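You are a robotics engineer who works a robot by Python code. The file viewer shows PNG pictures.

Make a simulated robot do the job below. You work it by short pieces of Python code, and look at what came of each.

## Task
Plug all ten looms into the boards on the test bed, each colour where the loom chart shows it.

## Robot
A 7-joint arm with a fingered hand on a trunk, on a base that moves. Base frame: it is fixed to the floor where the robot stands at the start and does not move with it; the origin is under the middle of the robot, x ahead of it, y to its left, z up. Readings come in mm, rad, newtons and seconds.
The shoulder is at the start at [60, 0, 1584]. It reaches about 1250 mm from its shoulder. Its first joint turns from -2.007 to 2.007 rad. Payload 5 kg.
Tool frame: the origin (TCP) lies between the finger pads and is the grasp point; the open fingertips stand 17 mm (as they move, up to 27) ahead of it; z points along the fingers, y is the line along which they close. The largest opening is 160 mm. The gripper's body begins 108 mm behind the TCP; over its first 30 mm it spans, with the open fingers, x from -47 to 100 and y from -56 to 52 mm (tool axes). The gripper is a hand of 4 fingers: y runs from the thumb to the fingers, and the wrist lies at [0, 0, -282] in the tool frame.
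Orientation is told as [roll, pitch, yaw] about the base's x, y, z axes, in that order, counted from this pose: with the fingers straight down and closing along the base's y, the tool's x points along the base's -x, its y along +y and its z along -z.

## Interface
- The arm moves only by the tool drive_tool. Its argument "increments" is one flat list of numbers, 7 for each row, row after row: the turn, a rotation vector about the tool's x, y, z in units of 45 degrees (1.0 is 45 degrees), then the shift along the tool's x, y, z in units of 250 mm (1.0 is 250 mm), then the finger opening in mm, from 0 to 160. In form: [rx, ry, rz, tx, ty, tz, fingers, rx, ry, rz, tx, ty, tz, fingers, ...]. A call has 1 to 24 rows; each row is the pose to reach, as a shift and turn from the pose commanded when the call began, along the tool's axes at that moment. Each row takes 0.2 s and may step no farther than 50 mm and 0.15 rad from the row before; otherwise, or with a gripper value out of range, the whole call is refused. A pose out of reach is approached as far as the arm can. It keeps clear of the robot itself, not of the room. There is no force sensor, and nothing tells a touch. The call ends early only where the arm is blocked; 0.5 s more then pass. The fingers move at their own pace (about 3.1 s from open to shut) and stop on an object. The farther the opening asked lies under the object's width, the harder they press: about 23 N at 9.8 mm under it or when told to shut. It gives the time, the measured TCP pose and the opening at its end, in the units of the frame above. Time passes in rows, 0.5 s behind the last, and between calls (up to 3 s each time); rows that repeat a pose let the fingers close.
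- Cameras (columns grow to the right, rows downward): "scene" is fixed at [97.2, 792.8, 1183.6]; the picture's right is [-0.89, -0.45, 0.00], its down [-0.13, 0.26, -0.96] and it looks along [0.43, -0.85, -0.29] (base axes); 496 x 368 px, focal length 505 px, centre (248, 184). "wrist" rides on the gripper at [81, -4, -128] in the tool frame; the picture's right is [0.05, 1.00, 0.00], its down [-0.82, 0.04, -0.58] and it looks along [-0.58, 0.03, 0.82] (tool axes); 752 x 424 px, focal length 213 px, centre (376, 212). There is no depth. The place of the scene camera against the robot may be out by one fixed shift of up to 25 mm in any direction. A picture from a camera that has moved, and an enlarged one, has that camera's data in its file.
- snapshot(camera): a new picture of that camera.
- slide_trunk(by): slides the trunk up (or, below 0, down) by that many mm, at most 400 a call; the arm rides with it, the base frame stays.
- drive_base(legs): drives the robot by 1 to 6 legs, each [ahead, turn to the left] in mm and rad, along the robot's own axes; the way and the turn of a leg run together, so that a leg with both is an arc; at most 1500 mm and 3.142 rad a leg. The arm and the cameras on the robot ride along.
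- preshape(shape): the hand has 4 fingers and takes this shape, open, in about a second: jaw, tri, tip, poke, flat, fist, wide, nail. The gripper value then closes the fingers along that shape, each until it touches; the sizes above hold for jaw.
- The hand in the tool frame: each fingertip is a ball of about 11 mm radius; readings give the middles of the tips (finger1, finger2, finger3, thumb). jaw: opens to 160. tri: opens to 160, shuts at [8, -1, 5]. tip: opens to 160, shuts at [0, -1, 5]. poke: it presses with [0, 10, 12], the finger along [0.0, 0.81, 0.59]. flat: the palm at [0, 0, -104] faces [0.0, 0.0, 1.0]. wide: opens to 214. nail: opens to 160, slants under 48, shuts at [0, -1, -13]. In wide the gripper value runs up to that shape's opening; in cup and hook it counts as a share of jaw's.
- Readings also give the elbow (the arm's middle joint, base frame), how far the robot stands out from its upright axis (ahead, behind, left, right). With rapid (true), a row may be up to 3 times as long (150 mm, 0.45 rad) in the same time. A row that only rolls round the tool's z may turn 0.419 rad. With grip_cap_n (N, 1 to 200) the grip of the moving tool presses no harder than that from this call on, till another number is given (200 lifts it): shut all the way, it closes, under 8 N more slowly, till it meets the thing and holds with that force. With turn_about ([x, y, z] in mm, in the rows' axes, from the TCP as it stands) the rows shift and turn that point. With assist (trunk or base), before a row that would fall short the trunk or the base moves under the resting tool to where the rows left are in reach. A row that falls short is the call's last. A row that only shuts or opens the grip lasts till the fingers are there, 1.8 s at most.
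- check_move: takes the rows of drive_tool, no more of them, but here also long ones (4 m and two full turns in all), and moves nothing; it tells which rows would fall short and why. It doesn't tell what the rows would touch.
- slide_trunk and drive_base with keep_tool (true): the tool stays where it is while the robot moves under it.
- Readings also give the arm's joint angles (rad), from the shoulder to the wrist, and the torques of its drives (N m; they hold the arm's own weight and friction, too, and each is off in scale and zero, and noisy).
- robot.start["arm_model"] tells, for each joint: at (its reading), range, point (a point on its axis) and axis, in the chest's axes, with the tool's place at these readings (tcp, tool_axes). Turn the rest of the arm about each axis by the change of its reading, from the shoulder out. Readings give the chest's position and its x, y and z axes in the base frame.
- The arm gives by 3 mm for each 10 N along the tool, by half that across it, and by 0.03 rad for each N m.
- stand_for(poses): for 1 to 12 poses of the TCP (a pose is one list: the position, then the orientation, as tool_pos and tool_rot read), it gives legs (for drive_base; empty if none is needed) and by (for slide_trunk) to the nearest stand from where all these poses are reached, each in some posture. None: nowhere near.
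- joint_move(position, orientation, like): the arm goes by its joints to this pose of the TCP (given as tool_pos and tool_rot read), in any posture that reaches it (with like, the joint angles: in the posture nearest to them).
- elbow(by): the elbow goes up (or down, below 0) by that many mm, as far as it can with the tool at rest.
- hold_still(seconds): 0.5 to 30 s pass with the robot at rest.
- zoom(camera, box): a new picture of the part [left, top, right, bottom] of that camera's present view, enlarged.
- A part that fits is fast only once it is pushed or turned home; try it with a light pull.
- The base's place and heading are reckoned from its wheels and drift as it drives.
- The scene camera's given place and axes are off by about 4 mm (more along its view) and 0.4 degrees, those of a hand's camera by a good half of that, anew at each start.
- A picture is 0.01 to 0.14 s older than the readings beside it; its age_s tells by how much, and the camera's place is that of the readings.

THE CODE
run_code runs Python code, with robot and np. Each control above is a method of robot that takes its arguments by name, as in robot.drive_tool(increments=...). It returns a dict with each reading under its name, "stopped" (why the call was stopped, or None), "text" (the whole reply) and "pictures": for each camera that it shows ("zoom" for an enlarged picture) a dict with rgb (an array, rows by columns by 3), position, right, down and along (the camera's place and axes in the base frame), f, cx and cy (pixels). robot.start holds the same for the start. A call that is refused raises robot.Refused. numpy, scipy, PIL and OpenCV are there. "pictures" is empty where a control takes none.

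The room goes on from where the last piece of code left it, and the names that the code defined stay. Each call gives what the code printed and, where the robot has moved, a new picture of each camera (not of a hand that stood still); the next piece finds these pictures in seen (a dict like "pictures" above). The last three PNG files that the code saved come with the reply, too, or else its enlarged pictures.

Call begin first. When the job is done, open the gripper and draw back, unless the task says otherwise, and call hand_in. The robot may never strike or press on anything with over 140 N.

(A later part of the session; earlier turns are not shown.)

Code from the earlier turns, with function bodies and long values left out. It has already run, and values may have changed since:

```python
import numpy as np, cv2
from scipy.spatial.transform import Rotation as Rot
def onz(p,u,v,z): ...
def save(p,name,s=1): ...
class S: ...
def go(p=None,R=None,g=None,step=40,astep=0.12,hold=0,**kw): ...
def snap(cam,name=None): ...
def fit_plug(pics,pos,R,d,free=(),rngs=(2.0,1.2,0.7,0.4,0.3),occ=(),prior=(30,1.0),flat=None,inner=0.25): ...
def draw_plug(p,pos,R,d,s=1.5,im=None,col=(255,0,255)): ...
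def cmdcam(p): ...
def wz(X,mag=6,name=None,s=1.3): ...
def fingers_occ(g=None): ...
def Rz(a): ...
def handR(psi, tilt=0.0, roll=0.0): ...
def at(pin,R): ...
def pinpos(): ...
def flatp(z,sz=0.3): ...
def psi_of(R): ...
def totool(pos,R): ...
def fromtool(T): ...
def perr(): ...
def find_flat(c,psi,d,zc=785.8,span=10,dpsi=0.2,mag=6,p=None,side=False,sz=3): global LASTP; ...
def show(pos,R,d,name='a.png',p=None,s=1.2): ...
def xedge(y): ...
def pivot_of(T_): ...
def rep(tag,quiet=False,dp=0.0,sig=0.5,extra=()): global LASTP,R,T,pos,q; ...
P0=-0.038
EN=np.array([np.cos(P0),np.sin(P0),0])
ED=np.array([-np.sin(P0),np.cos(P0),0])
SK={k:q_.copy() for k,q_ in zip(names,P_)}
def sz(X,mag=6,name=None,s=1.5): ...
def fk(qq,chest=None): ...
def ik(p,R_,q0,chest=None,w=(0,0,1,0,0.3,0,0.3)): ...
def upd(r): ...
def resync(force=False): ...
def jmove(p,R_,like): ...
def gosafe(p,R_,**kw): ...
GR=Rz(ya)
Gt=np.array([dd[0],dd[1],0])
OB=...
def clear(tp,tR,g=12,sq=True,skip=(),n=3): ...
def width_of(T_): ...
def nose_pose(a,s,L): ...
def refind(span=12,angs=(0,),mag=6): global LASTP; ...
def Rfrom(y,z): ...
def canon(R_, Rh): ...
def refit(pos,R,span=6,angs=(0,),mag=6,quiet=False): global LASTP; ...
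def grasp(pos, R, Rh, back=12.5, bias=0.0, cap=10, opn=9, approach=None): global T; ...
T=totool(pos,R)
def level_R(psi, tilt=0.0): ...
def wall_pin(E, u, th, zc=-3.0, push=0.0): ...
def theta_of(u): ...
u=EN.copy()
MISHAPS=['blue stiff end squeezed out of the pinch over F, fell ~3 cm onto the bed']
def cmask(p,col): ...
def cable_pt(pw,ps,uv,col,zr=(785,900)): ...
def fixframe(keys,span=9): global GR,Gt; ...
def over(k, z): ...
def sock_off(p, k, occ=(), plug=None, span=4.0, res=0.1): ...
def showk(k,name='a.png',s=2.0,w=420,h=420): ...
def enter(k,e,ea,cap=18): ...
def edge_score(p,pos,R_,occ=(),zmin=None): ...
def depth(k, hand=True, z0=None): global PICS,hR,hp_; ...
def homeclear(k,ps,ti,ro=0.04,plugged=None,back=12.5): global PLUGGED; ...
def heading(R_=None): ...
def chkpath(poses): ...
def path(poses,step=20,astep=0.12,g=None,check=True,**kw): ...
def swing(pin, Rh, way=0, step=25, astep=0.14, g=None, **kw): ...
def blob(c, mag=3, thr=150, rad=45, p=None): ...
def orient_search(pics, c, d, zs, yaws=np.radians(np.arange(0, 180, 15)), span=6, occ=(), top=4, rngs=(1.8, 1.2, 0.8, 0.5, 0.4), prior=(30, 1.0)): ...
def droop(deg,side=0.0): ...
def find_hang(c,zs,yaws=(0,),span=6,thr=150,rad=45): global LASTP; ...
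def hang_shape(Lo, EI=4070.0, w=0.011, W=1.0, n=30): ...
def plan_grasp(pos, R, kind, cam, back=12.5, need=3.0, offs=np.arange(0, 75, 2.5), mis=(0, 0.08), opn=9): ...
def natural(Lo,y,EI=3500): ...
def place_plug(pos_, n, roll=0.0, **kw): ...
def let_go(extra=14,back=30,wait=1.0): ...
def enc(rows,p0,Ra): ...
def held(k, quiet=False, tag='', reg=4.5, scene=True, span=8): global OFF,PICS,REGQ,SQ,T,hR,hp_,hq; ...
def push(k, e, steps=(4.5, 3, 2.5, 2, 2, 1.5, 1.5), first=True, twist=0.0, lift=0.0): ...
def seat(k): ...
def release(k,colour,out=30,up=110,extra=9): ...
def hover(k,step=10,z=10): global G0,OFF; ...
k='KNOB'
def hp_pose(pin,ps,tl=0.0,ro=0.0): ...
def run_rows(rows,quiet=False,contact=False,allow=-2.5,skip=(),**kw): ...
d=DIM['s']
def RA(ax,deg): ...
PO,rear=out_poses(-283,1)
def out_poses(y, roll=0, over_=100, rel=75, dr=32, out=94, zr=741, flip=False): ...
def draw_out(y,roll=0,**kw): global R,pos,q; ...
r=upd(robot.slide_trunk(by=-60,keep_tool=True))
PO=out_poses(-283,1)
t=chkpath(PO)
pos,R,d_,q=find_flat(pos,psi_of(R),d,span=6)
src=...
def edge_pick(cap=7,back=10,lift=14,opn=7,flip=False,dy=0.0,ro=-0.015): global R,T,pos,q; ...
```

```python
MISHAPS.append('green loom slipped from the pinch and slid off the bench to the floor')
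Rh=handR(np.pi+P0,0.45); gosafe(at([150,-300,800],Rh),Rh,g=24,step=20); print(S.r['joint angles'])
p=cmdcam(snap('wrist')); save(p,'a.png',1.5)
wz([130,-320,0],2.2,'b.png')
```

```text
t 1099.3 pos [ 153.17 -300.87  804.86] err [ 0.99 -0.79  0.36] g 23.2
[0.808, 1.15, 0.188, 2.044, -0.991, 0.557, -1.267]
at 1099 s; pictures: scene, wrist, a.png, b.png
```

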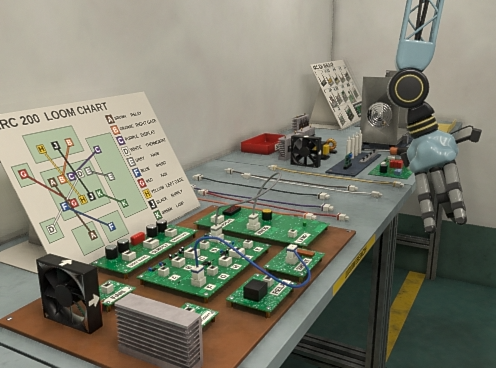

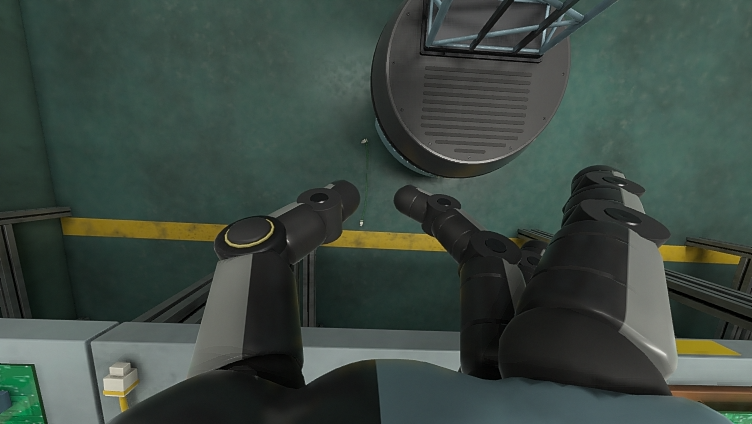

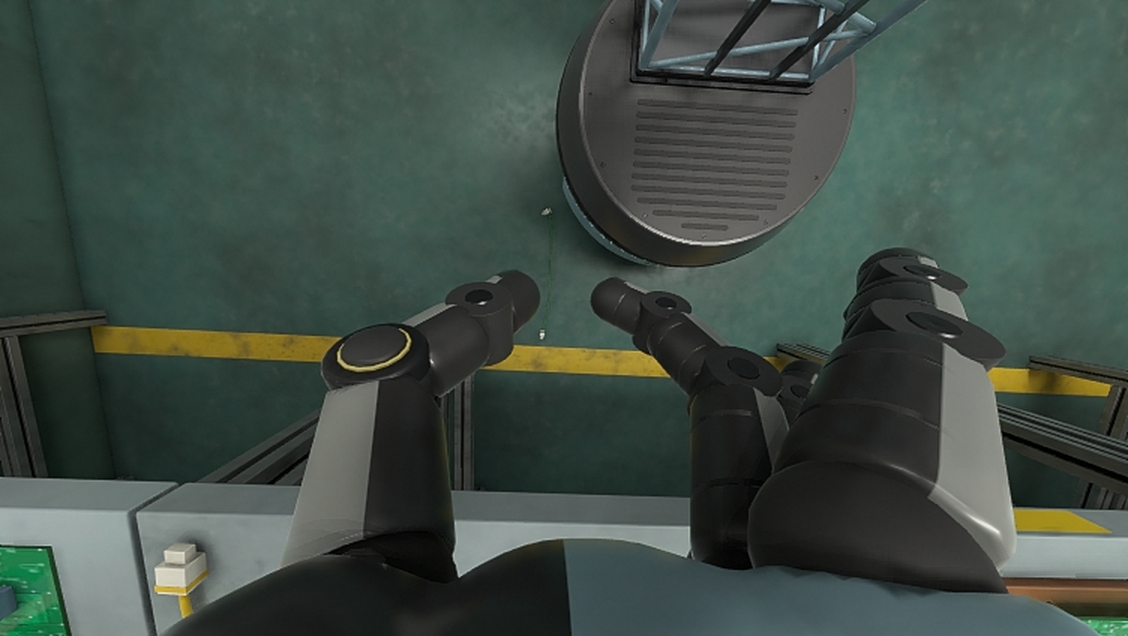

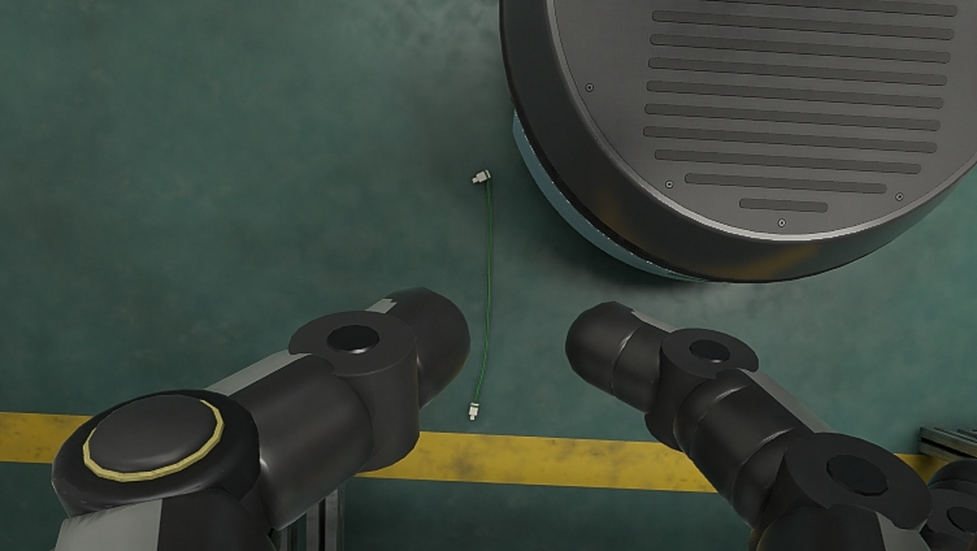

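```python
p=wz([130,-320,0],2.2); X1=onz(p,474/1.3,408/1.3,6); X2=onz(p,482/1.3,177/1.3,6); print(X1,X2)
def seg_clear(a,b,r):
    P=np.linspace(a,b,25); out=[]
    for k_ in ('bench','beam','leg1','leg2'):
        c,h,z0,z1=OB[k_]; L=(P-[c[0],c[1],(z0+z1)/2])@Rz(-P0).T; qq=np.abs(L)-[h[0],h[1],(z1-z0)/2]
        out.append((np.linalg.norm(np.maximum(qq,0),axis=1)+np.minimum(qq.max(1),0)-r).min())
    return min(out)
def arm_clear(qq=None,chest=None):
    qq=np.array(S.r['joint angles']) if qq is None else qq; a,b,pts=fk(qq,chest); pts=pts@GR.T+Gt
    return round(min(seg_clear(pts[1],pts[3],90),seg_clear(pts[3],pts[5],75)))
for ch in (850,780,700):
  for j3 in (0.6,0.9,1.2):
    for ps in (0,np.pi):
        Rh=handR(ps); tp=at([X1[0],X1[1],14],Rh)
        qq,e=ik(GR.T@(tp-Gt),GR.T@Rh,np.array([1.2,1.5,j3,1.6,1.5,-0.8,-1.5 if ps==0 else 1.6]),chest=[-180,0,ch],w=(0,0,10,0,0.1,0,0.1))
        print(ch,j3,round(ps,1),qq,round(e,1),fk(qq,[-180,0,ch])[2][3].round(),arm_clear(qq,[-180,0,ch]))
print(S.r['trunk travel left (down, up)'])
```

```text
[ 337.13 -342.88    6.  ] [ -14.73 -330.71    6.  ]
850 0.6 0 [ 1.15  1.83  0.6   1.4   1.37 -0.6  -1.09] 0.0 [  96. -422.  690.] 106
850 0.6 3.1 [ 1.15  1.83  0.6   1.4   1.37 -0.6   2.05] 0.0 [  96. -422.  690.] 106
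850 0.9 0 [ 1.38  2.03  0.9   1.4   1.12 -0.9  -1.24] 0.0 [  -6. -421.  605.] 112
850 0.9 3.1 [ 1.38  2.03  0.9   1.4   1.12 -0.9   1.9 ] 0.0 [  -6. -421.  605.] 112
850 1.2 0 [ 1.58  2.31  1.2   1.4   0.84 -1.19 -1.46] 0.0 [ -81. -359.  503.] 118
850 1.2 3.1 [ 1.58  2.31  1.2   1.4   0.84 -1.19  1.68] 0.0 [ -81. -359.  503.] 118
780 0.6 0 [ 1.17  1.69  0.6   1.56  1.38 -0.61 -1.02] 0.0 [  96. -442.  685.] 100
780 0.6 3.1 [ 1.17  1.69  0.6   1.56  1.38 -0.61  2.12] 0.0 [  96. -442.  685.] 101
780 0.9 0 [ 1.41  1.91  0.9   1.56  1.15 -0.95 -1.17] 0.0 [ -12. -450.  588.] 107
780 0.9 3.1 [ 1.41  1.91  0.9   1.56  1.15 -0.95  1.97] 0.0 [ -12. -450.  588.] 107
780 1.2 0 [ 1.61  2.23  1.2   1.56  0.88 -1.28 -1.4 ] 0.0 [ -96. -387.  463.] 117
780 1.2 3.1 [ 1.61  2.23  1.2   1.56  0.88 -1.28  1.74] 0.0 [ -96. -387.  463.] 117
700 0.6 0 [ 1.17  1.53  0.6   1.72  1.44 -0.61 -0.99] 0.0 [  99. -450.  685.] 98
700 0.6 3.1 [ 1.17  1.53  0.6   1.72  1.44 -0.61  2.16] 0.0 [  99. -450.  685.] 98
700 0.9 0 [ 1.41  1.76  0.9   1.72  1.23 -0.96 -1.1 ] 0.0 [ -10. -473.  580.] 103
700 0.9 3.1 [ 1.41  1.76  0.9   1.72  1.23 -0.96  2.04] 0.0 [ -10. -473.  580.] 103
700 1.2 0 [ 1.62  2.1   1.2   1.72  0.98 -1.33 -1.31] 0.0 [-100. -424.  435.] 114
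700 1.2 3.1 [ 1.62  2.1   1.2   1.72  0.98 -1.34  1.83] 0.0 [-100. -424.  435.] 114
[-707.0, 283.0]
at 1099 s; pictures: 1499_zoom.png
```

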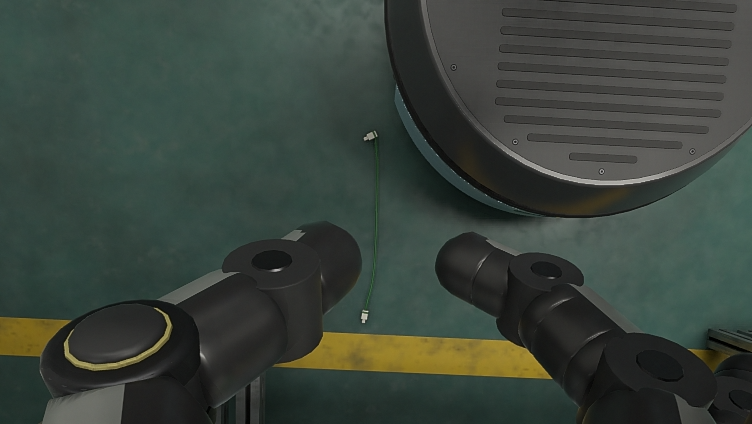

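```python
Rh=handR(np.pi+P0); gosafe(at([160,-350,760],Rh),Rh,quiet=True)
swing([140,-350,740],handR(P0),way=-1); print(S.r['joint angles'],S.r['elbow'])
for i in range(3):
    if S.r['joint angles'][2]>0.62: break
    r=upd(robot.elbow(by=-45)); print(r['joint angles'],r['elbow'])
resync(True); q_=np.array(S.r['joint angles']); ch=np.array(S.r['chest position'])
print([arm_clear(q_,ch-[0,0,dz]) for dz in (0,200,400,600)],clear(S.cp,S.cR,24,False,n=1))
```

```text
[0.948, 1.203, 0.042, 2.133, 0.232, -0.197, 0.419] [154.8, -396.0, 1489.0]
[1.363, 1.3, 0.438, 2.133, 1.052, -0.499, -0.658] [-12.7, -481.7, 1445.6]
[1.529, 1.388, 0.593, 2.135, 1.101, -0.672, -0.829] [-86.7, -497.5, 1405.8]
[1.655, 1.456, 0.721, 2.155, 1.124, -0.82, -0.941] [-148.6, -502.1, 1361.0]
resync [-0.51 -0.4   0.56] [-0.93  2.09  0.1 ]
[211, 75, 103, 187] [(92.7, 'cam', 'bench')]
at 1111 s; pictures: scene, wrist
```

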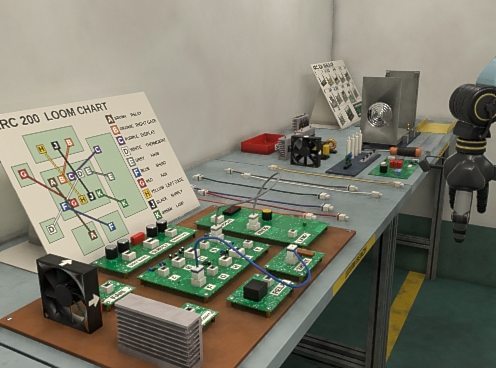

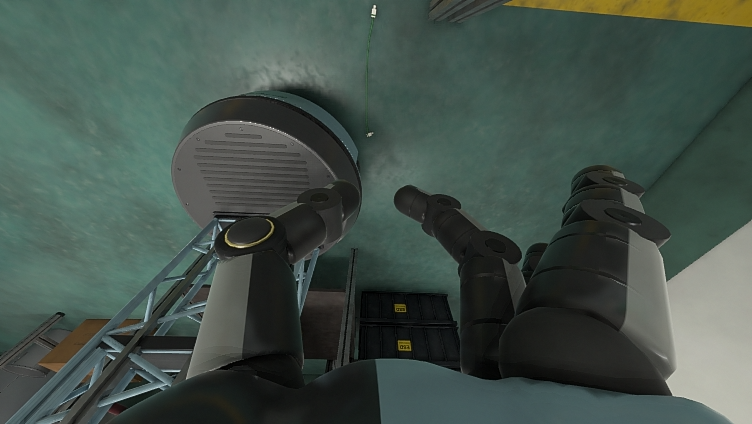

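```python
for by in (-300,-270):
    r=upd(robot.slide_trunk(by=by)); print(r['stopped'],r['chest position'],S.pos); resync(True)
OB['floor']=((0,0),(3000,3000),-100,0); OB['foot2']=((650,-590),(330,25),0,95)
Rh=handR(P0); gosafe(at([330,-343,110],Rh),Rh,step=20); print(S.r['joint angles'],S.r['elbow'],arm_clear())
pos,R,d_,q=find_flat(X1[:2],0.0,d,zc=5.8,span=16,dpsi=0.3,sz=6); print(pos,np.degrees(psi_of(R)),q); show(pos,R,d,'b.png')
r=upd(robot.preshape(shape='nail')); print(r['grip_width'],r['fingertips']); S.cg=r['grip_width']
for g in (48,35,23,13):
    go(g=g,hold=2,quiet=True); print(g,S.g,S.r['fingertips'])
go(g=23,hold=2,quiet=True); wz(pinpos(),3,'a.png')
```

```text
None [-181.1, -1.3, 1037.7] [ 141.25 -351.35  446.37]
resync [   1.47   -0.55 -299.47] [-0.29  0.01 -0.98]
None [-180.3, -1.2, 765.4] [ 142.22 -350.16  177.07]
resync [   1.73    1.44 -269.49] [-2.08 -0.72 -0.77]
t 1121.8 pos [ 330.36 -342.27  113.69] err [ 0.36  0.73 -1.31] g 23.2
[1.34, 1.632, 0.824, 1.78, 1.311, -0.864, -1.011] [13.1, -480.3, 706.8] 107
[ 341.52 -344.77   -7.99] -9.488944152339547 0.5538447459755735
158.2 [[30.9, 123.7, -14.7], [0.4, 86.5, 6.8], [-29.1, 124.9, -14.8], [0.9, -87.1, 6.3]]
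48 48.5 [[30.1, 121.8, -12.0], [0.3, 34.5, -11.9], [-30.0, 123.1, -14.2], [-0.2, -36.8, -13.0]]
35 33.7 [[29.6, 120.6, -10.6], [-0.2, 26.9, -11.5], [-29.8, 125.4, -14.6], [-0.4, -30.9, -14.0]]
23 22.6 [[29.5, 121.9, -12.0], [-0.9, 21.9, -10.2], [-29.6, 122.7, -13.2], [0.2, -24.2, -14.5]]
13 13.2 [[29.4, 125.1, -14.5], [0.2, 15.3, -12.0], [-29.6, 122.7, -13.2], [0.2, -18.6, -13.6]]
at 1132 s; pictures: scene, wrist, b.png, a.png
```

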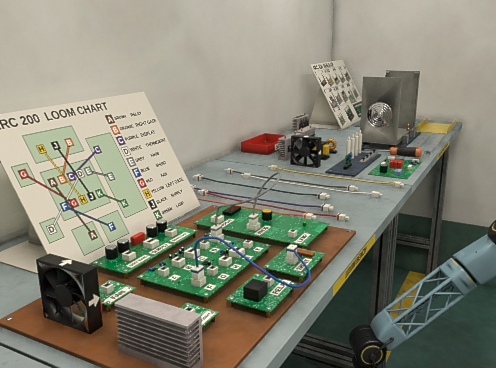

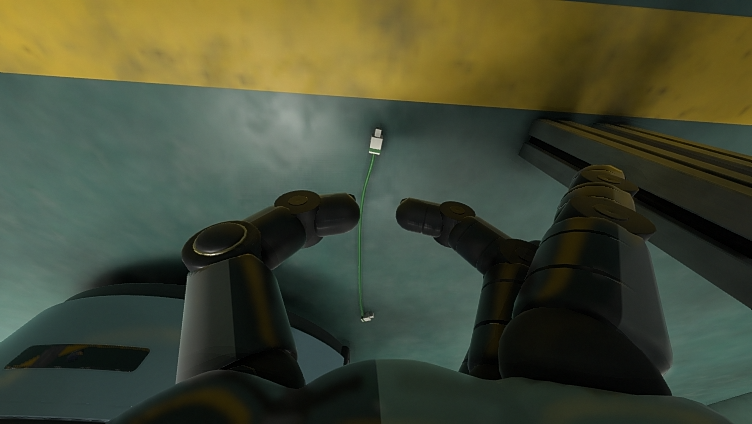

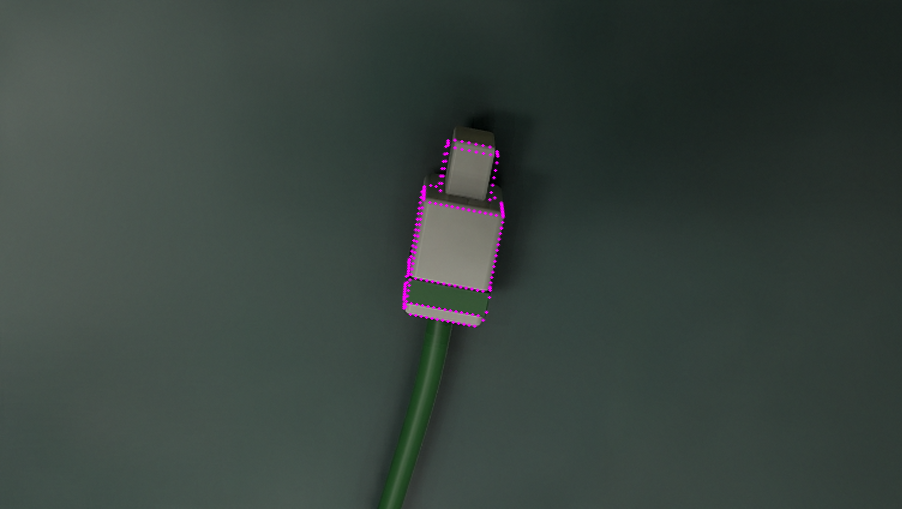

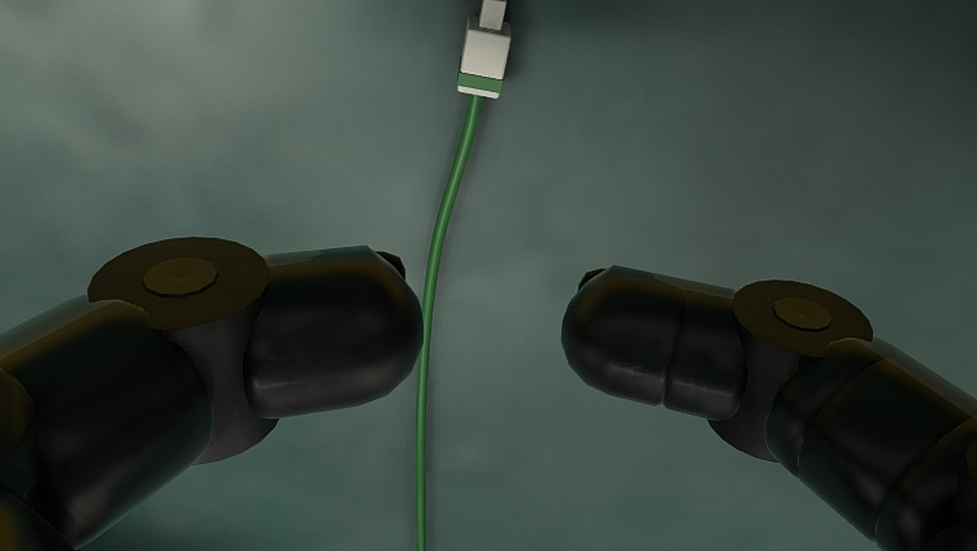

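```python
pos,R,d_,q=find_flat([342,-344.5],np.radians(-9),d,zc=6.45,span=8,dpsi=0.15,sz=10,side=True); print(pos,np.degrees(psi_of(R)),q)
Rh=handR(psi_of(R),0,0.0); NP=np.array([0,-1.2,-12.0])
go(pos-10*R[:,2]+[0,0,30]-Rh@NP,Rh,g=22,step=12,quiet=True,skip=('floor',))
def focc_nail():
    f=np.array(S.r['fingertips']); return [(S.cp+S.cR@f[i],S.cp+S.cR@(f[i]+[0,s*25,-6]),12) for i,s in ((1,1),(3,-1))]
LASTP=wz(pos,6); pos,R,d_,q=fit_plug([LASTP],pos,R,d,occ=focc_nail(),rngs=(2.5,1.5,1,0.6,0.4,0.3),flat=lambda p_,R_:np.r_[R_[2,0]/0.02,R_[2,2]/0.05]); print(pos,q); show(pos,R,d,'b.png')
zf=pos[2]-6.45
for h in (17,14,12,10.5):
    go((pos-10*R[:,2])*[1,1,0]+[0,0,zf+h]-Rh@NP,Rh,step=4,quiet=True,contact=True,skip=('floor',)); print(h,perr()[0],S.r['fingertips'][1],S.r['fingertips'][3])
wz(pos,6,'a.png')
```

```text
[ 346.21 -343.82    6.51] -9.875645774247445 0.6550019669131532
[ 346.55 -344.67    5.89] 0.7874083456849134
17 [-0.02  1.2  -2.63] [-0.1, 20.7, -12.3] [0.4, -24.0, -14.4]
14 [ 1.67 -0.82 -2.12] [-0.1, 20.7, -12.3] [0.4, -24.0, -14.4]
12 [-0.33 -0.6  -0.83] [-0.1, 20.7, -12.3] [0.4, -24.0, -14.4]
10.5 [ 0.19 -0.21 -1.22] [-0.1, 20.7, -12.3] [0.4, -24.0, -14.4]
at 1138 s; pictures: scene, wrist, b.png, a.png
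```

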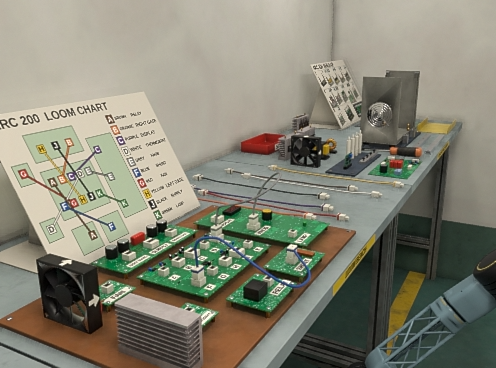

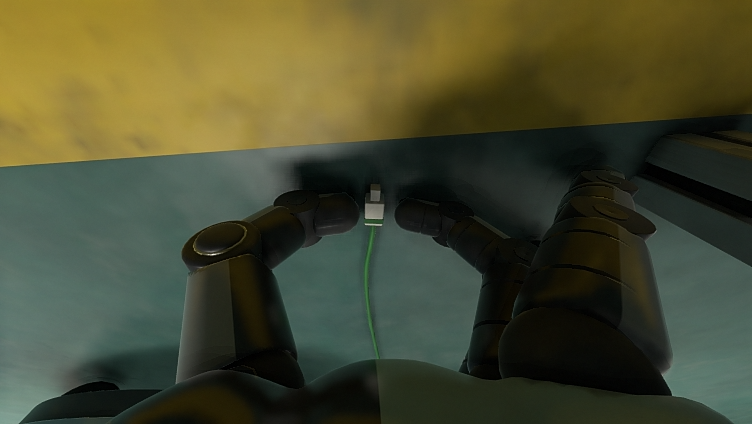

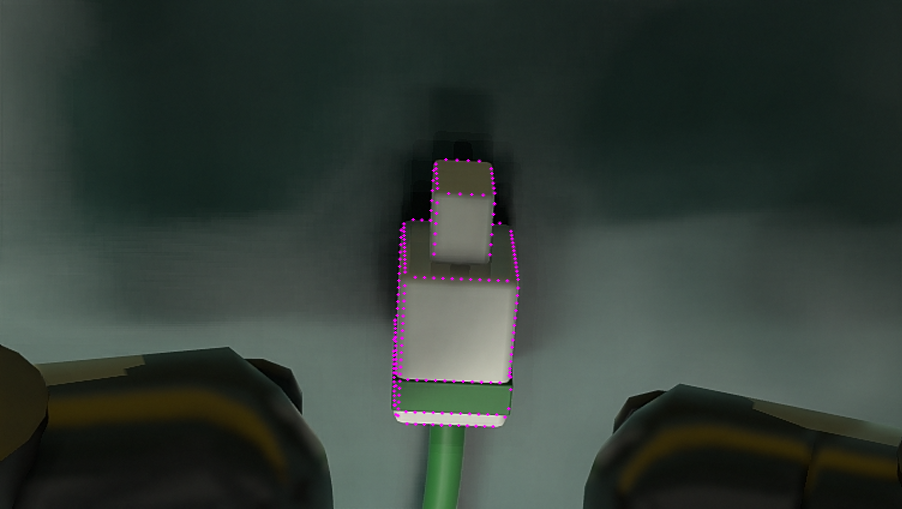

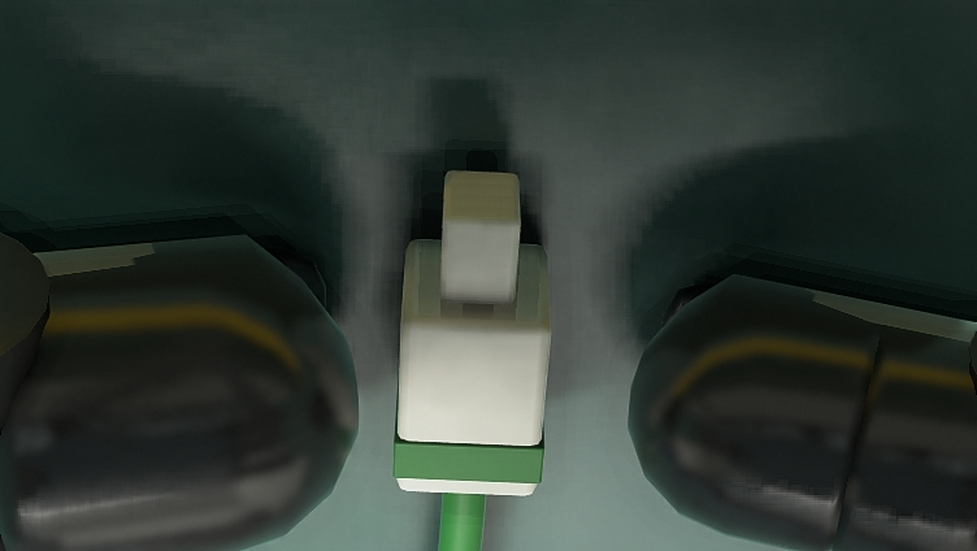

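```python
go(g=0,hold=6,grip_cap_n=5,quiet=True,contact=True,skip=('floor',)); print(S.g,S.r['fingertips'],perr())
a=wz(pos,6); Tn=totool(pos,R)
go(S.cp+[0,0,24],step=8,quiet=True,contact=True,skip=('floor',)); print(S.g,S.r['fingertips'])
P_,R_=fromtool(Tn); LASTP=wz(P_,6); pos,R,d_,q=fit_plug([LASTP],P_,R_,d,occ=focc_nail(),rngs=(2.5,1.5,1,0.6,0.4,0.3)); Tn=totool(pos,R); print(Tn[0],Tn[1],q,Tn[1].T@(NP-Tn[0]))
save(np.vstack([a['rgb'],draw_plug(LASTP,pos,R,d,1)]),'a.png')
```

```text
9.0 [[29.6, 116.2, -7.3], [0.4, 13.7, -12.8], [-30.6, 116.1, -7.8], [0.2, -18.6, -13.7]] (array([ 0.57, -1.71, -0.72]), array([-0.02,  0.  ,  0.01]))
8.4 [[30.5, 105.1, 0.3], [1.0, 13.2, -12.1], [-30.5, 102.8, 0.9], [0.2, -18.6, -13.7]]
[ 9.65 -0.77 -8.42] [[-0.01  0.03  1.  ]
 [ 1.   -0.04  0.01]
 [ 0.04  1.   -0.03]] 0.6949334493414923 [-0.51 -3.84 -9.55]
at 1141 s; pictures: scene, wrist, a.png
```

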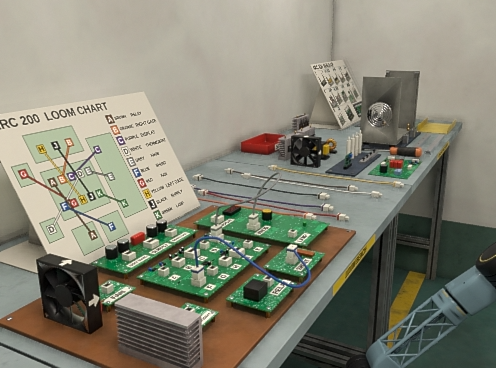

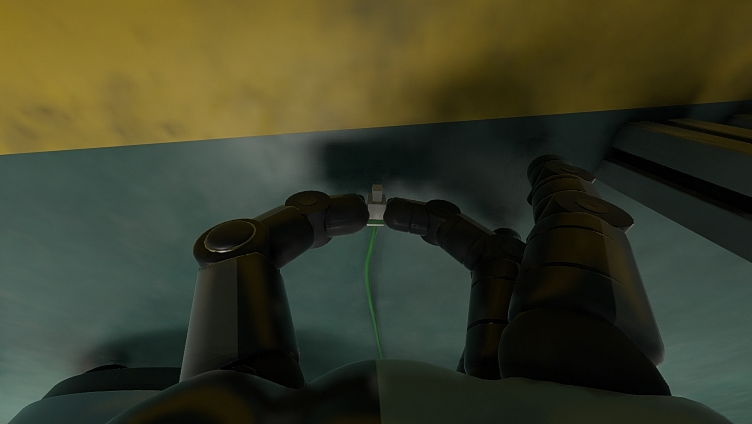

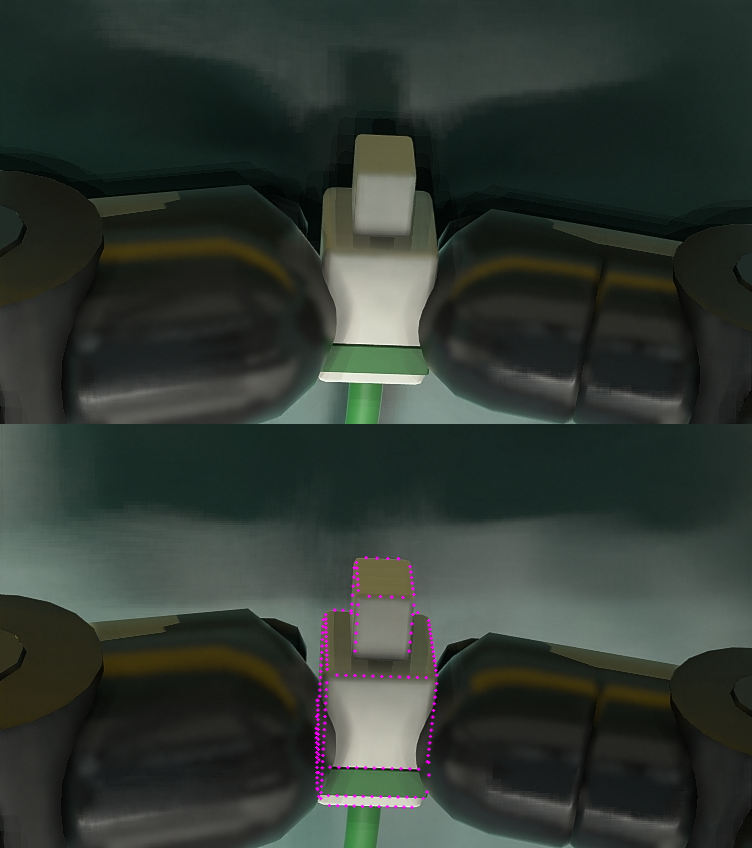

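```python
def nrep(tag,quiet=False):
    global Tn,pos,R,q,LASTP
    P_,R_=fromtool(Tn); LASTP=wz(P_,6); pp=S.cp+S.cR@NP; res=[]
    for a in (0,0.15,-0.15):
        Q=Rot.from_rotvec(S.cR[:,1]*a).as_matrix(); res.append(fit_plug([LASTP],pp+Q@(P_-pp),Q@R_,d,occ=focc_nail(),rngs=(1.5,1,0.6,0.4,0.3),prior=(1.0,0.3)))
        if res[-1][3]>0.65: break
    pos,R,d_,q=max(res,key=lambda r:r[3])
    if q>0.45: Tn=totool(pos,R)
    print(tag,'g',S.g,'pin',Tn[1].T@(NP-Tn[0]),'piv %.0f'%np.degrees(pivot_of(Tn)),'q %.2f'%q)
Rh=handR(P0); path([(np.array([300,-345,120.]),Rh),(np.array([170,-350,200.]),Rh)],step=20,skip=('floor',)); nrep('low'); print(S.r['joint angles'],S.r['elbow'])
q_=np.array(S.r['joint angles']); ch=np.array(S.r['chest position']); cl=[arm_clear(q_,ch+[0,0,dz]) for dz in (0,100,200,300,400,500,600)]; print(cl); assert min(cl)>25 and S.g>7
r=upd(robot.slide_trunk(by=300)); resync(True); nrep('mid'); assert S.g>6
r=upd(robot.slide_trunk(by=320)); resync(True); nrep('up'); print(r['chest position'],S.cp); show(pos,R,d)
```

```text
low g 8.4 pin [-0.37 -4.17 -9.33] piv -3 q 0.71
[1.62, 1.428, 0.766, 2.152, 1.196, -0.833, -0.953] [-128.4, -498.7, 806.8]
[169, 103, 54, 40, 78, 156, 247]
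resync [ -1.54  -0.47 297.97] [-2.01  0.13  3.1 ]
mid g 8.4 pin [-0.67 -4.65 -8.97] piv -4 q 0.55
resync [ -0.02   0.01 318.71] [-0.79 -1.24 -0.18]
up g 8.4 pin [-0.66 -4.42 -9.17] piv -4 q 0.61
[-179.8, -1.0, 1383.5] [ 167.94 -350.05  818.14]
at 1155 s; pictures: scene, wrist, a.png
```

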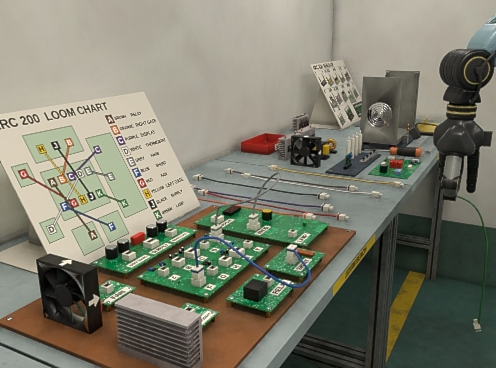

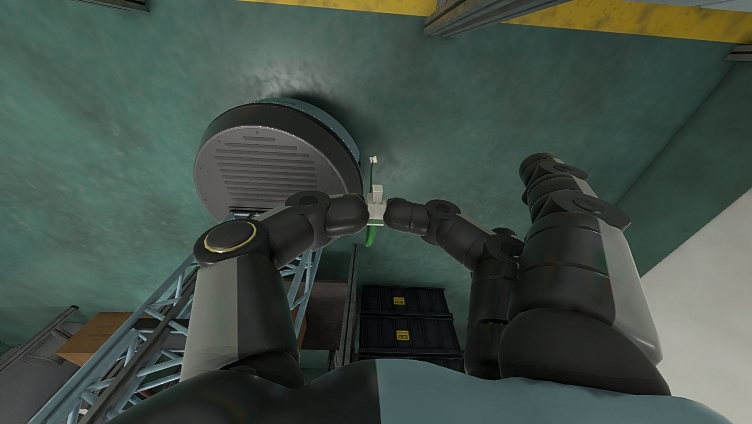

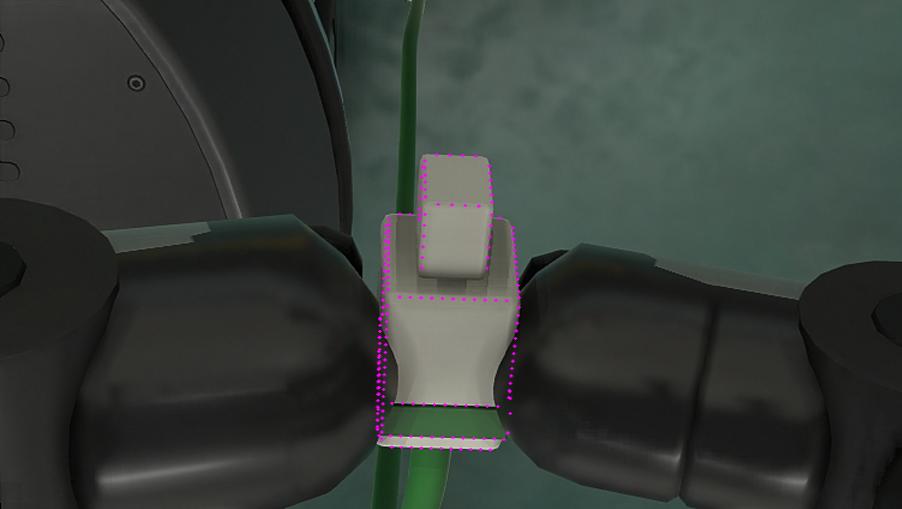

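```python
Rh=handR(P0); path([(np.array([220,-340,1000.]),Rh),(np.array([280,-330,1140.]),Rh)],step=20)
swing([440,-325,1140],handR(np.pi+P0),way=-1,step=15,astep=0.09); nrep('turned'); print(S.r['joint angles'])
upd(robot.hold_still(seconds=1.0)); a=sz([480,-325,950],1.8)
Rh=S.cR.copy(); path([(np.array([445,-325,1060.]),Rh),(np.array([400,-322,990.]),Rh),(np.array([320,-318,900.]),Rh),(np.array([250,-315,825.]),Rh)],step=10); nrep('laid')
b=sz([420,-325,850],1.8); save(np.hstack([a['rgb'],b['rgb']]),'a.png',1.5)
```

```text
turned g 8.4 pin [-0.96 -4.44 -9.3 ] piv -9 q 0.54
[1.03, 0.757, 0.721, 1.85, 2.461, -0.803, 1.627]
laid g 8.0 pin [-0.13 -4.39 -9.67] piv -9 q 0.82
at 1180 s; pictures: scene, wrist, a.png
```

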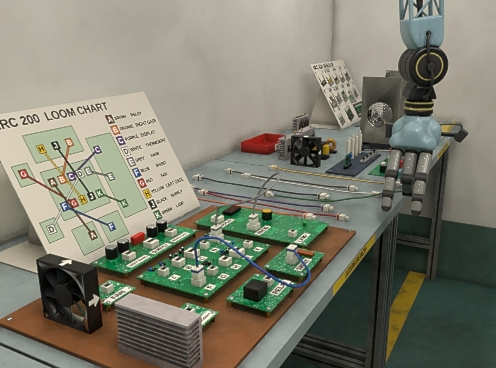

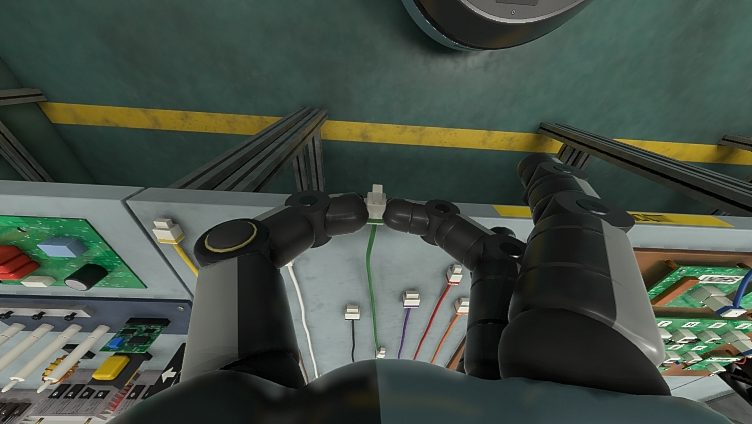

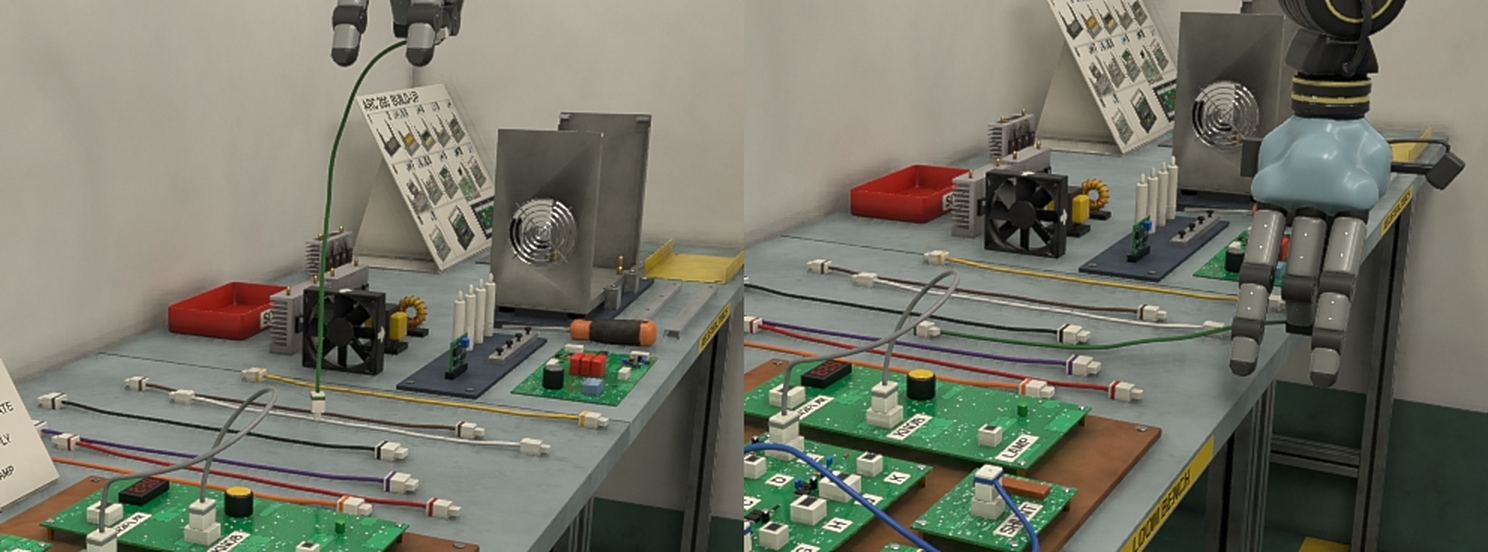

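```python
src='''
NP=np.array([0,-1.2,-12.0])
def nail_place(y,Lo=85,EI=5500,roll=0.0,less=6):
    p_,n,dr=natural(Lo,y,EI); n2=droop(dr-less); rear=p_-18*n; Rp=fromtool(Tn)[1]; i=1 if abs(Tn[1][1,1])>0.7 else 0
    B=Rfrom(ED*np.sign(Tn[1][1,i])*np.sign(ED@S.cR[:,1]+0.3*np.sign(np.cos(heading()+np.pi))),n2); B=(B if i==1 else B@Rz(np.pi/2))@Rz(roll); Rh=B@Tn[1].T
    p=rear+18*n2-Rh@Tn[0]; print('natural',p_,round(dr),'hand z',Rh[:,2],clear(p,Rh,30,False,n=1))
    mid=Rot.from_matrix([S.cR,Rh]).mean().as_matrix()
    path([((S.cp+p)/2-EN*14,mid),(p,Rh)],step=8,astep=0.08)
    go(g=min(46,d[0]+16),hold=4,quiet=True); go(S.cp-S.cR[:,2]*35,step=7,quiet=True,hold=2); return p_,n
'''
open('/workdir/runs/start0/h25.py','a').write(src); exec(src)
p_,n=nail_place(-315)
Rh=handR(np.pi+P0,-0.15); gosafe(at([xedge(-315)-100,-315,750],Rh),Rh,step=12,quiet=True)
r=upd(robot.preshape(shape='tip')); S.cg=r['grip_width']; go(g=24,hold=8,quiet=True)
pos,R,q=find_hang(p_-5*n,[droop(a,s) for a in (50,62,75) for s in (-0.25,0,0.25)],np.arange(-90,90,15),rad=60); show(pos,R,d); sz([400,-300,760],2.2,'b.png',2); print(S.r['joint angles'])
```

```text
natural [ 228.89 -314.66  702.1 ] 61 hand z [ 0.9  -0.02 -0.44] [(42.7, 'idle-30', 'bench')]
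hang [ 232.1  -321.99  700.27] nose [-0.54 -0.03 -0.84] droop 57 width [ 0.25  0.95 -0.2 ] q 0.87 from edge 60
[0.463, 1.332, -0.333, 2.135, 2.375, 0.588, 1.756]
at 1196 s; pictures: scene, wrist, a.png, b.png
```

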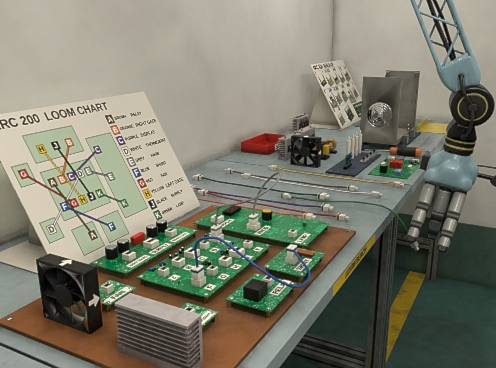

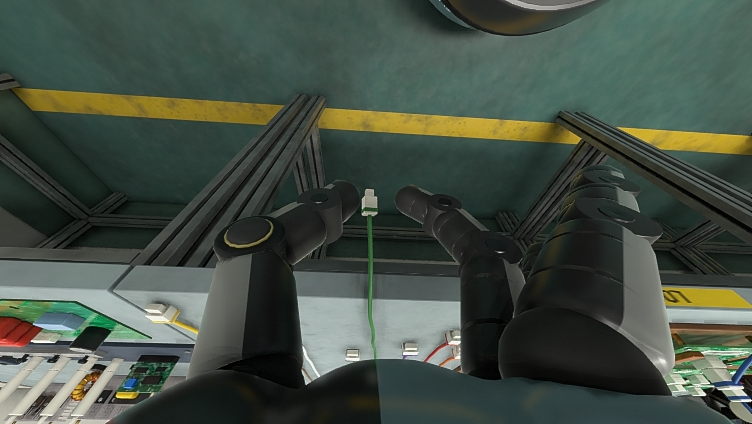

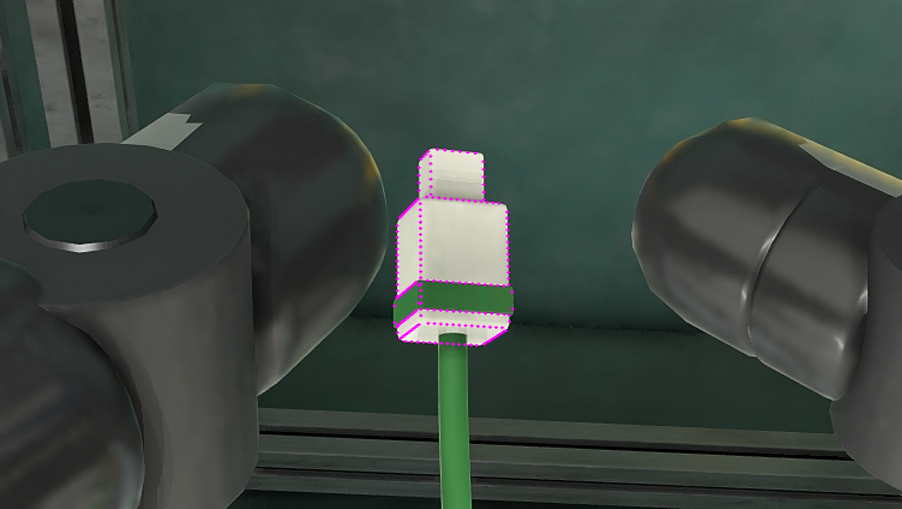

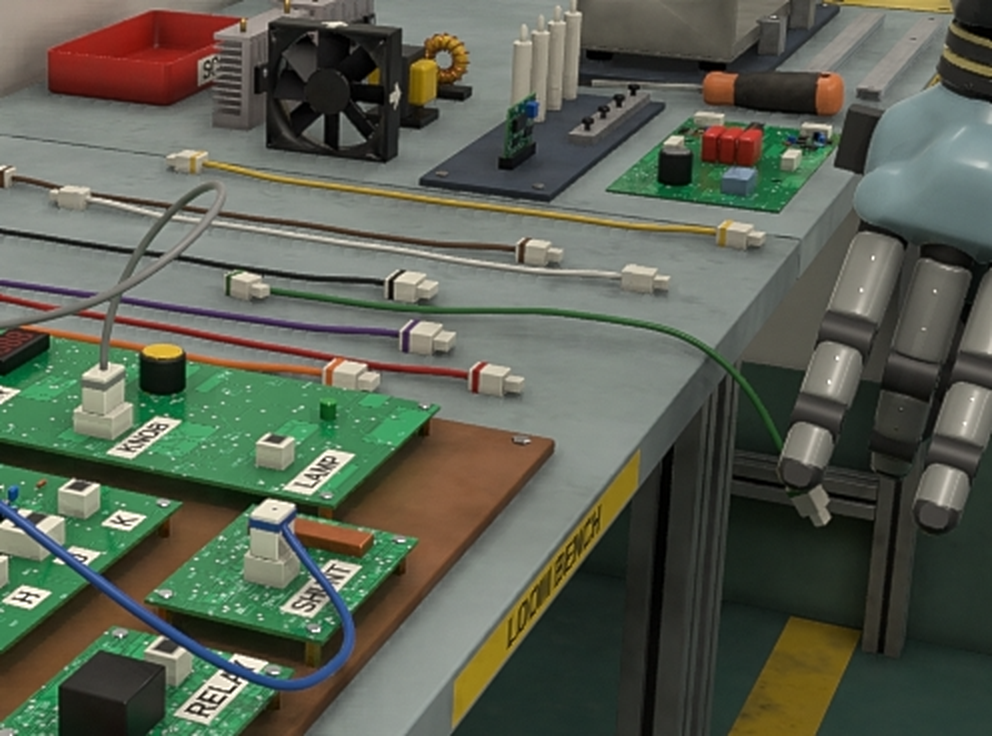

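```python
src='''
def good_posture(pin,Rh,j3=-0.5):
    p=at(pin,Rh); q0=np.array(S.r['joint angles']); best=None
    for j7 in (-1.5,0,1.5):
        qq,e=ik(GR.T@(p-Gt),GR.T@Rh,np.array([-np.arctan2(p[1],p[0]+120)-0.5,1.3,j3,2.1,-1.0,-0.65,j7]),w=(0,0,5,0,0.05,0,0.02))
        if e<0.2 and qq[5]<0 and qq[4]<0.5 and (best is None or abs(qq[6])<abs(best[6])): best=qq
    print('want',best)
    try: jmove(p,Rh,best); resync(True); return True
    except robot.Refused as ex: print(ex); return False
def posture_ok():
    q_=S.r['joint angles']; return q_[2]<-0.1 and -2.5<q_[4]<0.9 and q_[5]<0
'''
open('/workdir/runs/start0/h25.py','a').write(src); exec(src)
Rh=handR(np.pi+P0); gosafe(at([140,-320,800],Rh),Rh,quiet=True); gosafe(at([150,-320,980],Rh),Rh,quiet=True)
print(good_posture([150,-320,980],Rh),S.r['joint angles'])
for m in ((0,0.08,0.15),(0,0.1,0.2,0.3)): plan_grasp(pos,R,'w',-1,back=13,mis=m,need=3)
```

```text
want [ 0.41  0.81 -0.5   2.39 -1.61 -0.35 -0.7 ]
joint move None [-0.03  0.66  0.27] [0.389, 0.806, -0.489, 2.389, -1.6, -0.344, -0.71]
resync [-0.03  0.66  0.27] [-0.03  0.06  5.69]
True [0.389, 0.806, -0.489, 2.389, -1.6, -0.344, -0.71]
plan: off 37.5 mis -0.15 (4.5, 'idle-30', 'bench') heading 172 z [ 0.07 -0.13 -0.99]
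plan: off 27.5 mis -0.3 (4.6, 'idle-30', 'bench') heading 180 z [-0.1  -0.04 -0.99]
at 1207 s; pictures: scene, wrist
```

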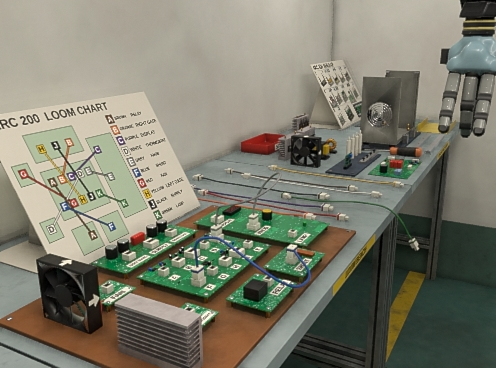

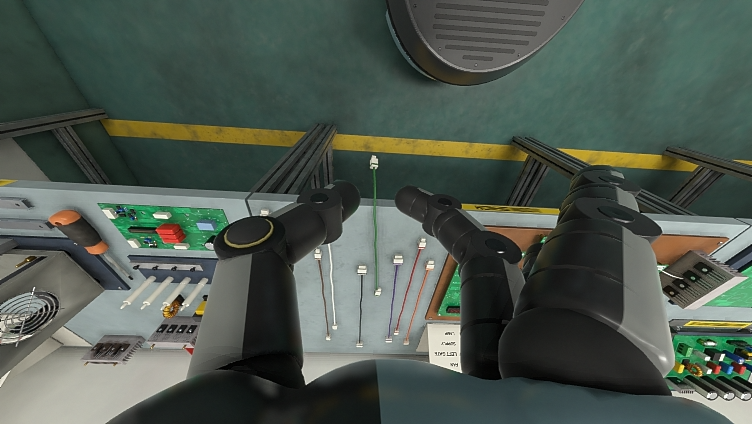

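```python
Rh=plan_grasp(pos,R,'w',-1,back=13.5,mis=(0,0.08,0.15),need=3.5)
pin=pos-13*R[:,2]; path([(at([150,-320,800],S.cR),S.cR),(at(pin+Rh[:,0]*40-Rh[:,2]*15,Rh),Rh)],step=15,g=d[0]+10)
pos,R,q=refit(pos,R,12); assert q>0.6
grasp(pos,R,Rh,back=13.8,bias=-0.8,cap=10); show(pos,R,d)
```

```text
plan: off 37.5 mis -0.15 (4.1, 'idle-30', 'bench') heading 172 z [ 0.07 -0.13 -0.99]
plug [ 231.05 -321.18  700.51] nose [-0.54 -0.04 -0.84] width [ 0.25  0.95 -0.21] q 0.80
clear [(4.4, 'idle-30', 'bench'), (26.8, 'idle-30', 'beam')] [(6.9, 'idle-30', 'bench'), (28.1, 'idle-30', 'beam')]
plug [ 230.28 -320.83  700.03] nose [-0.55 -0.03 -0.84] width [ 0.25  0.95 -0.2 ] q 0.83
around [ -0.52   0.37 -13.59] 0.85
closed g 9.4 pin [ -0.6    0.09 -13.09] piv 53.0 wdir [-0.07  1.    0.07] q 0.85 idle [100.8   2.6] [98.9  2.6]
at 1217 s; pictures: scene, wrist, a.png
```

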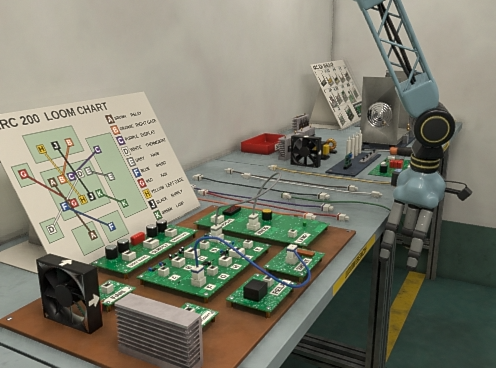

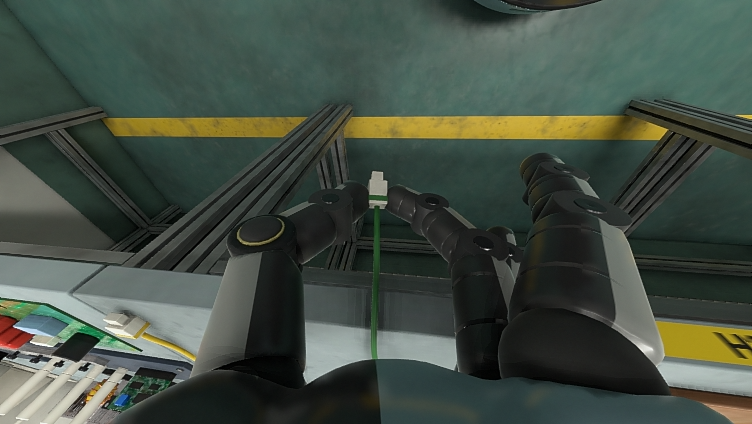

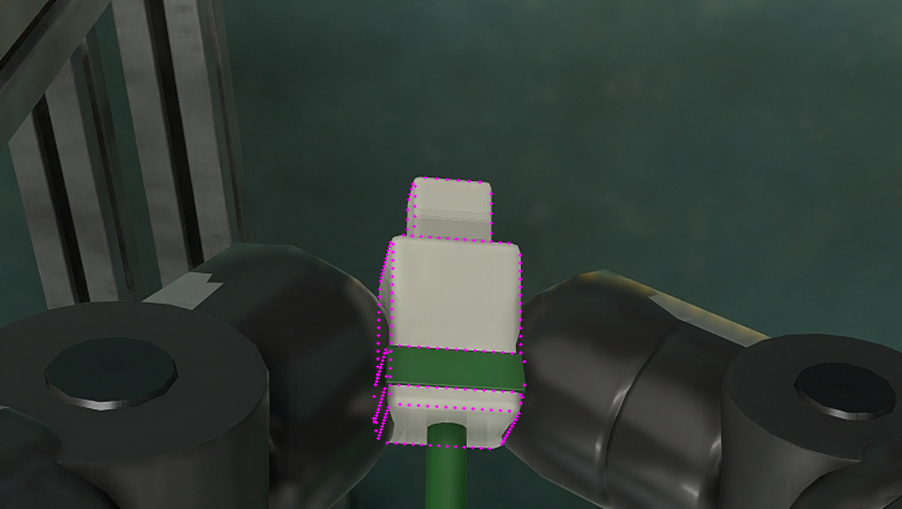

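```python
src='''
def lift_loom(y,ps_end,xy_end,way,tl=0.0):
    Rh=handR(np.pi+P0,tl); x0=pinpos()[0]
    path([(at([x0-14,y,770],Rh),Rh),(at([240,y,900],Rh),Rh),(at([400,y,1120],Rh),Rh)],step=18,astep=0.07); rep('lifted')
    swing([xy_end[0],xy_end[1],1130],handR(ps_end,tl),way=way,step=16,astep=0.09); go(hold=4,quiet=True); rep('turned'); print(S.r['joint angles'])
'''
open('/workdir/runs/start0/h25.py','a').write(src); exec(src)
k='LAMP'; lift_loom(-320,P0,(335,-50),1)
Rh=level_R(P0); path([(at([325,-50,1000],Rh),Rh),(at([325,-45,885],Rh),Rh)],step=15); a=sz([340,-30,800],1.8)
u=EN.copy(); OFF=np.zeros(3); pin=wall_pin(SK[k]-u*d[0]/2,u,pivot_of(T),-2.3,push=-4); print(pin,clear(at(pin,Rh),Rh,10,True))
path([(at([370,-40,860],Rh),Rh),(at(pin+[0,0,13],Rh),Rh)],step=8); e,ea=held(k,reg=6); showk(k)
b=sz([380,-30,820],1.8); save(np.hstack([a['rgb'],b['rgb']]),'b.png',1.5)
```

```text
lifted g 9.3 pin [ -0.37  -0.35 -13.18] piv 50.9 wdir [-0.05  0.99  0.09] q 0.69 idle [96.   4.2] [98.9  2.6]
yaw 3.14: would fall short: row 5, 6 (row 5: joint 7 at its end (1 is at the shoulder); short by 14.0 mm and 0.157 rad; another posture of the arm reaches the last pose; with assist the robot looks for a place from which the rows are in reach)
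fingertips at th
Traceback (most recent call last):
  File "code208", line 8, in <module>
    k='LAMP'; lift_loom(-320,P0,(335,-50),1)
              ~~~~~~~~~^^^^^^^^^^^^^^^^^^^^^
RuntimeError: not in reach
at 1225 s; pictures: scene, wrist, 1597_zoom.png
```

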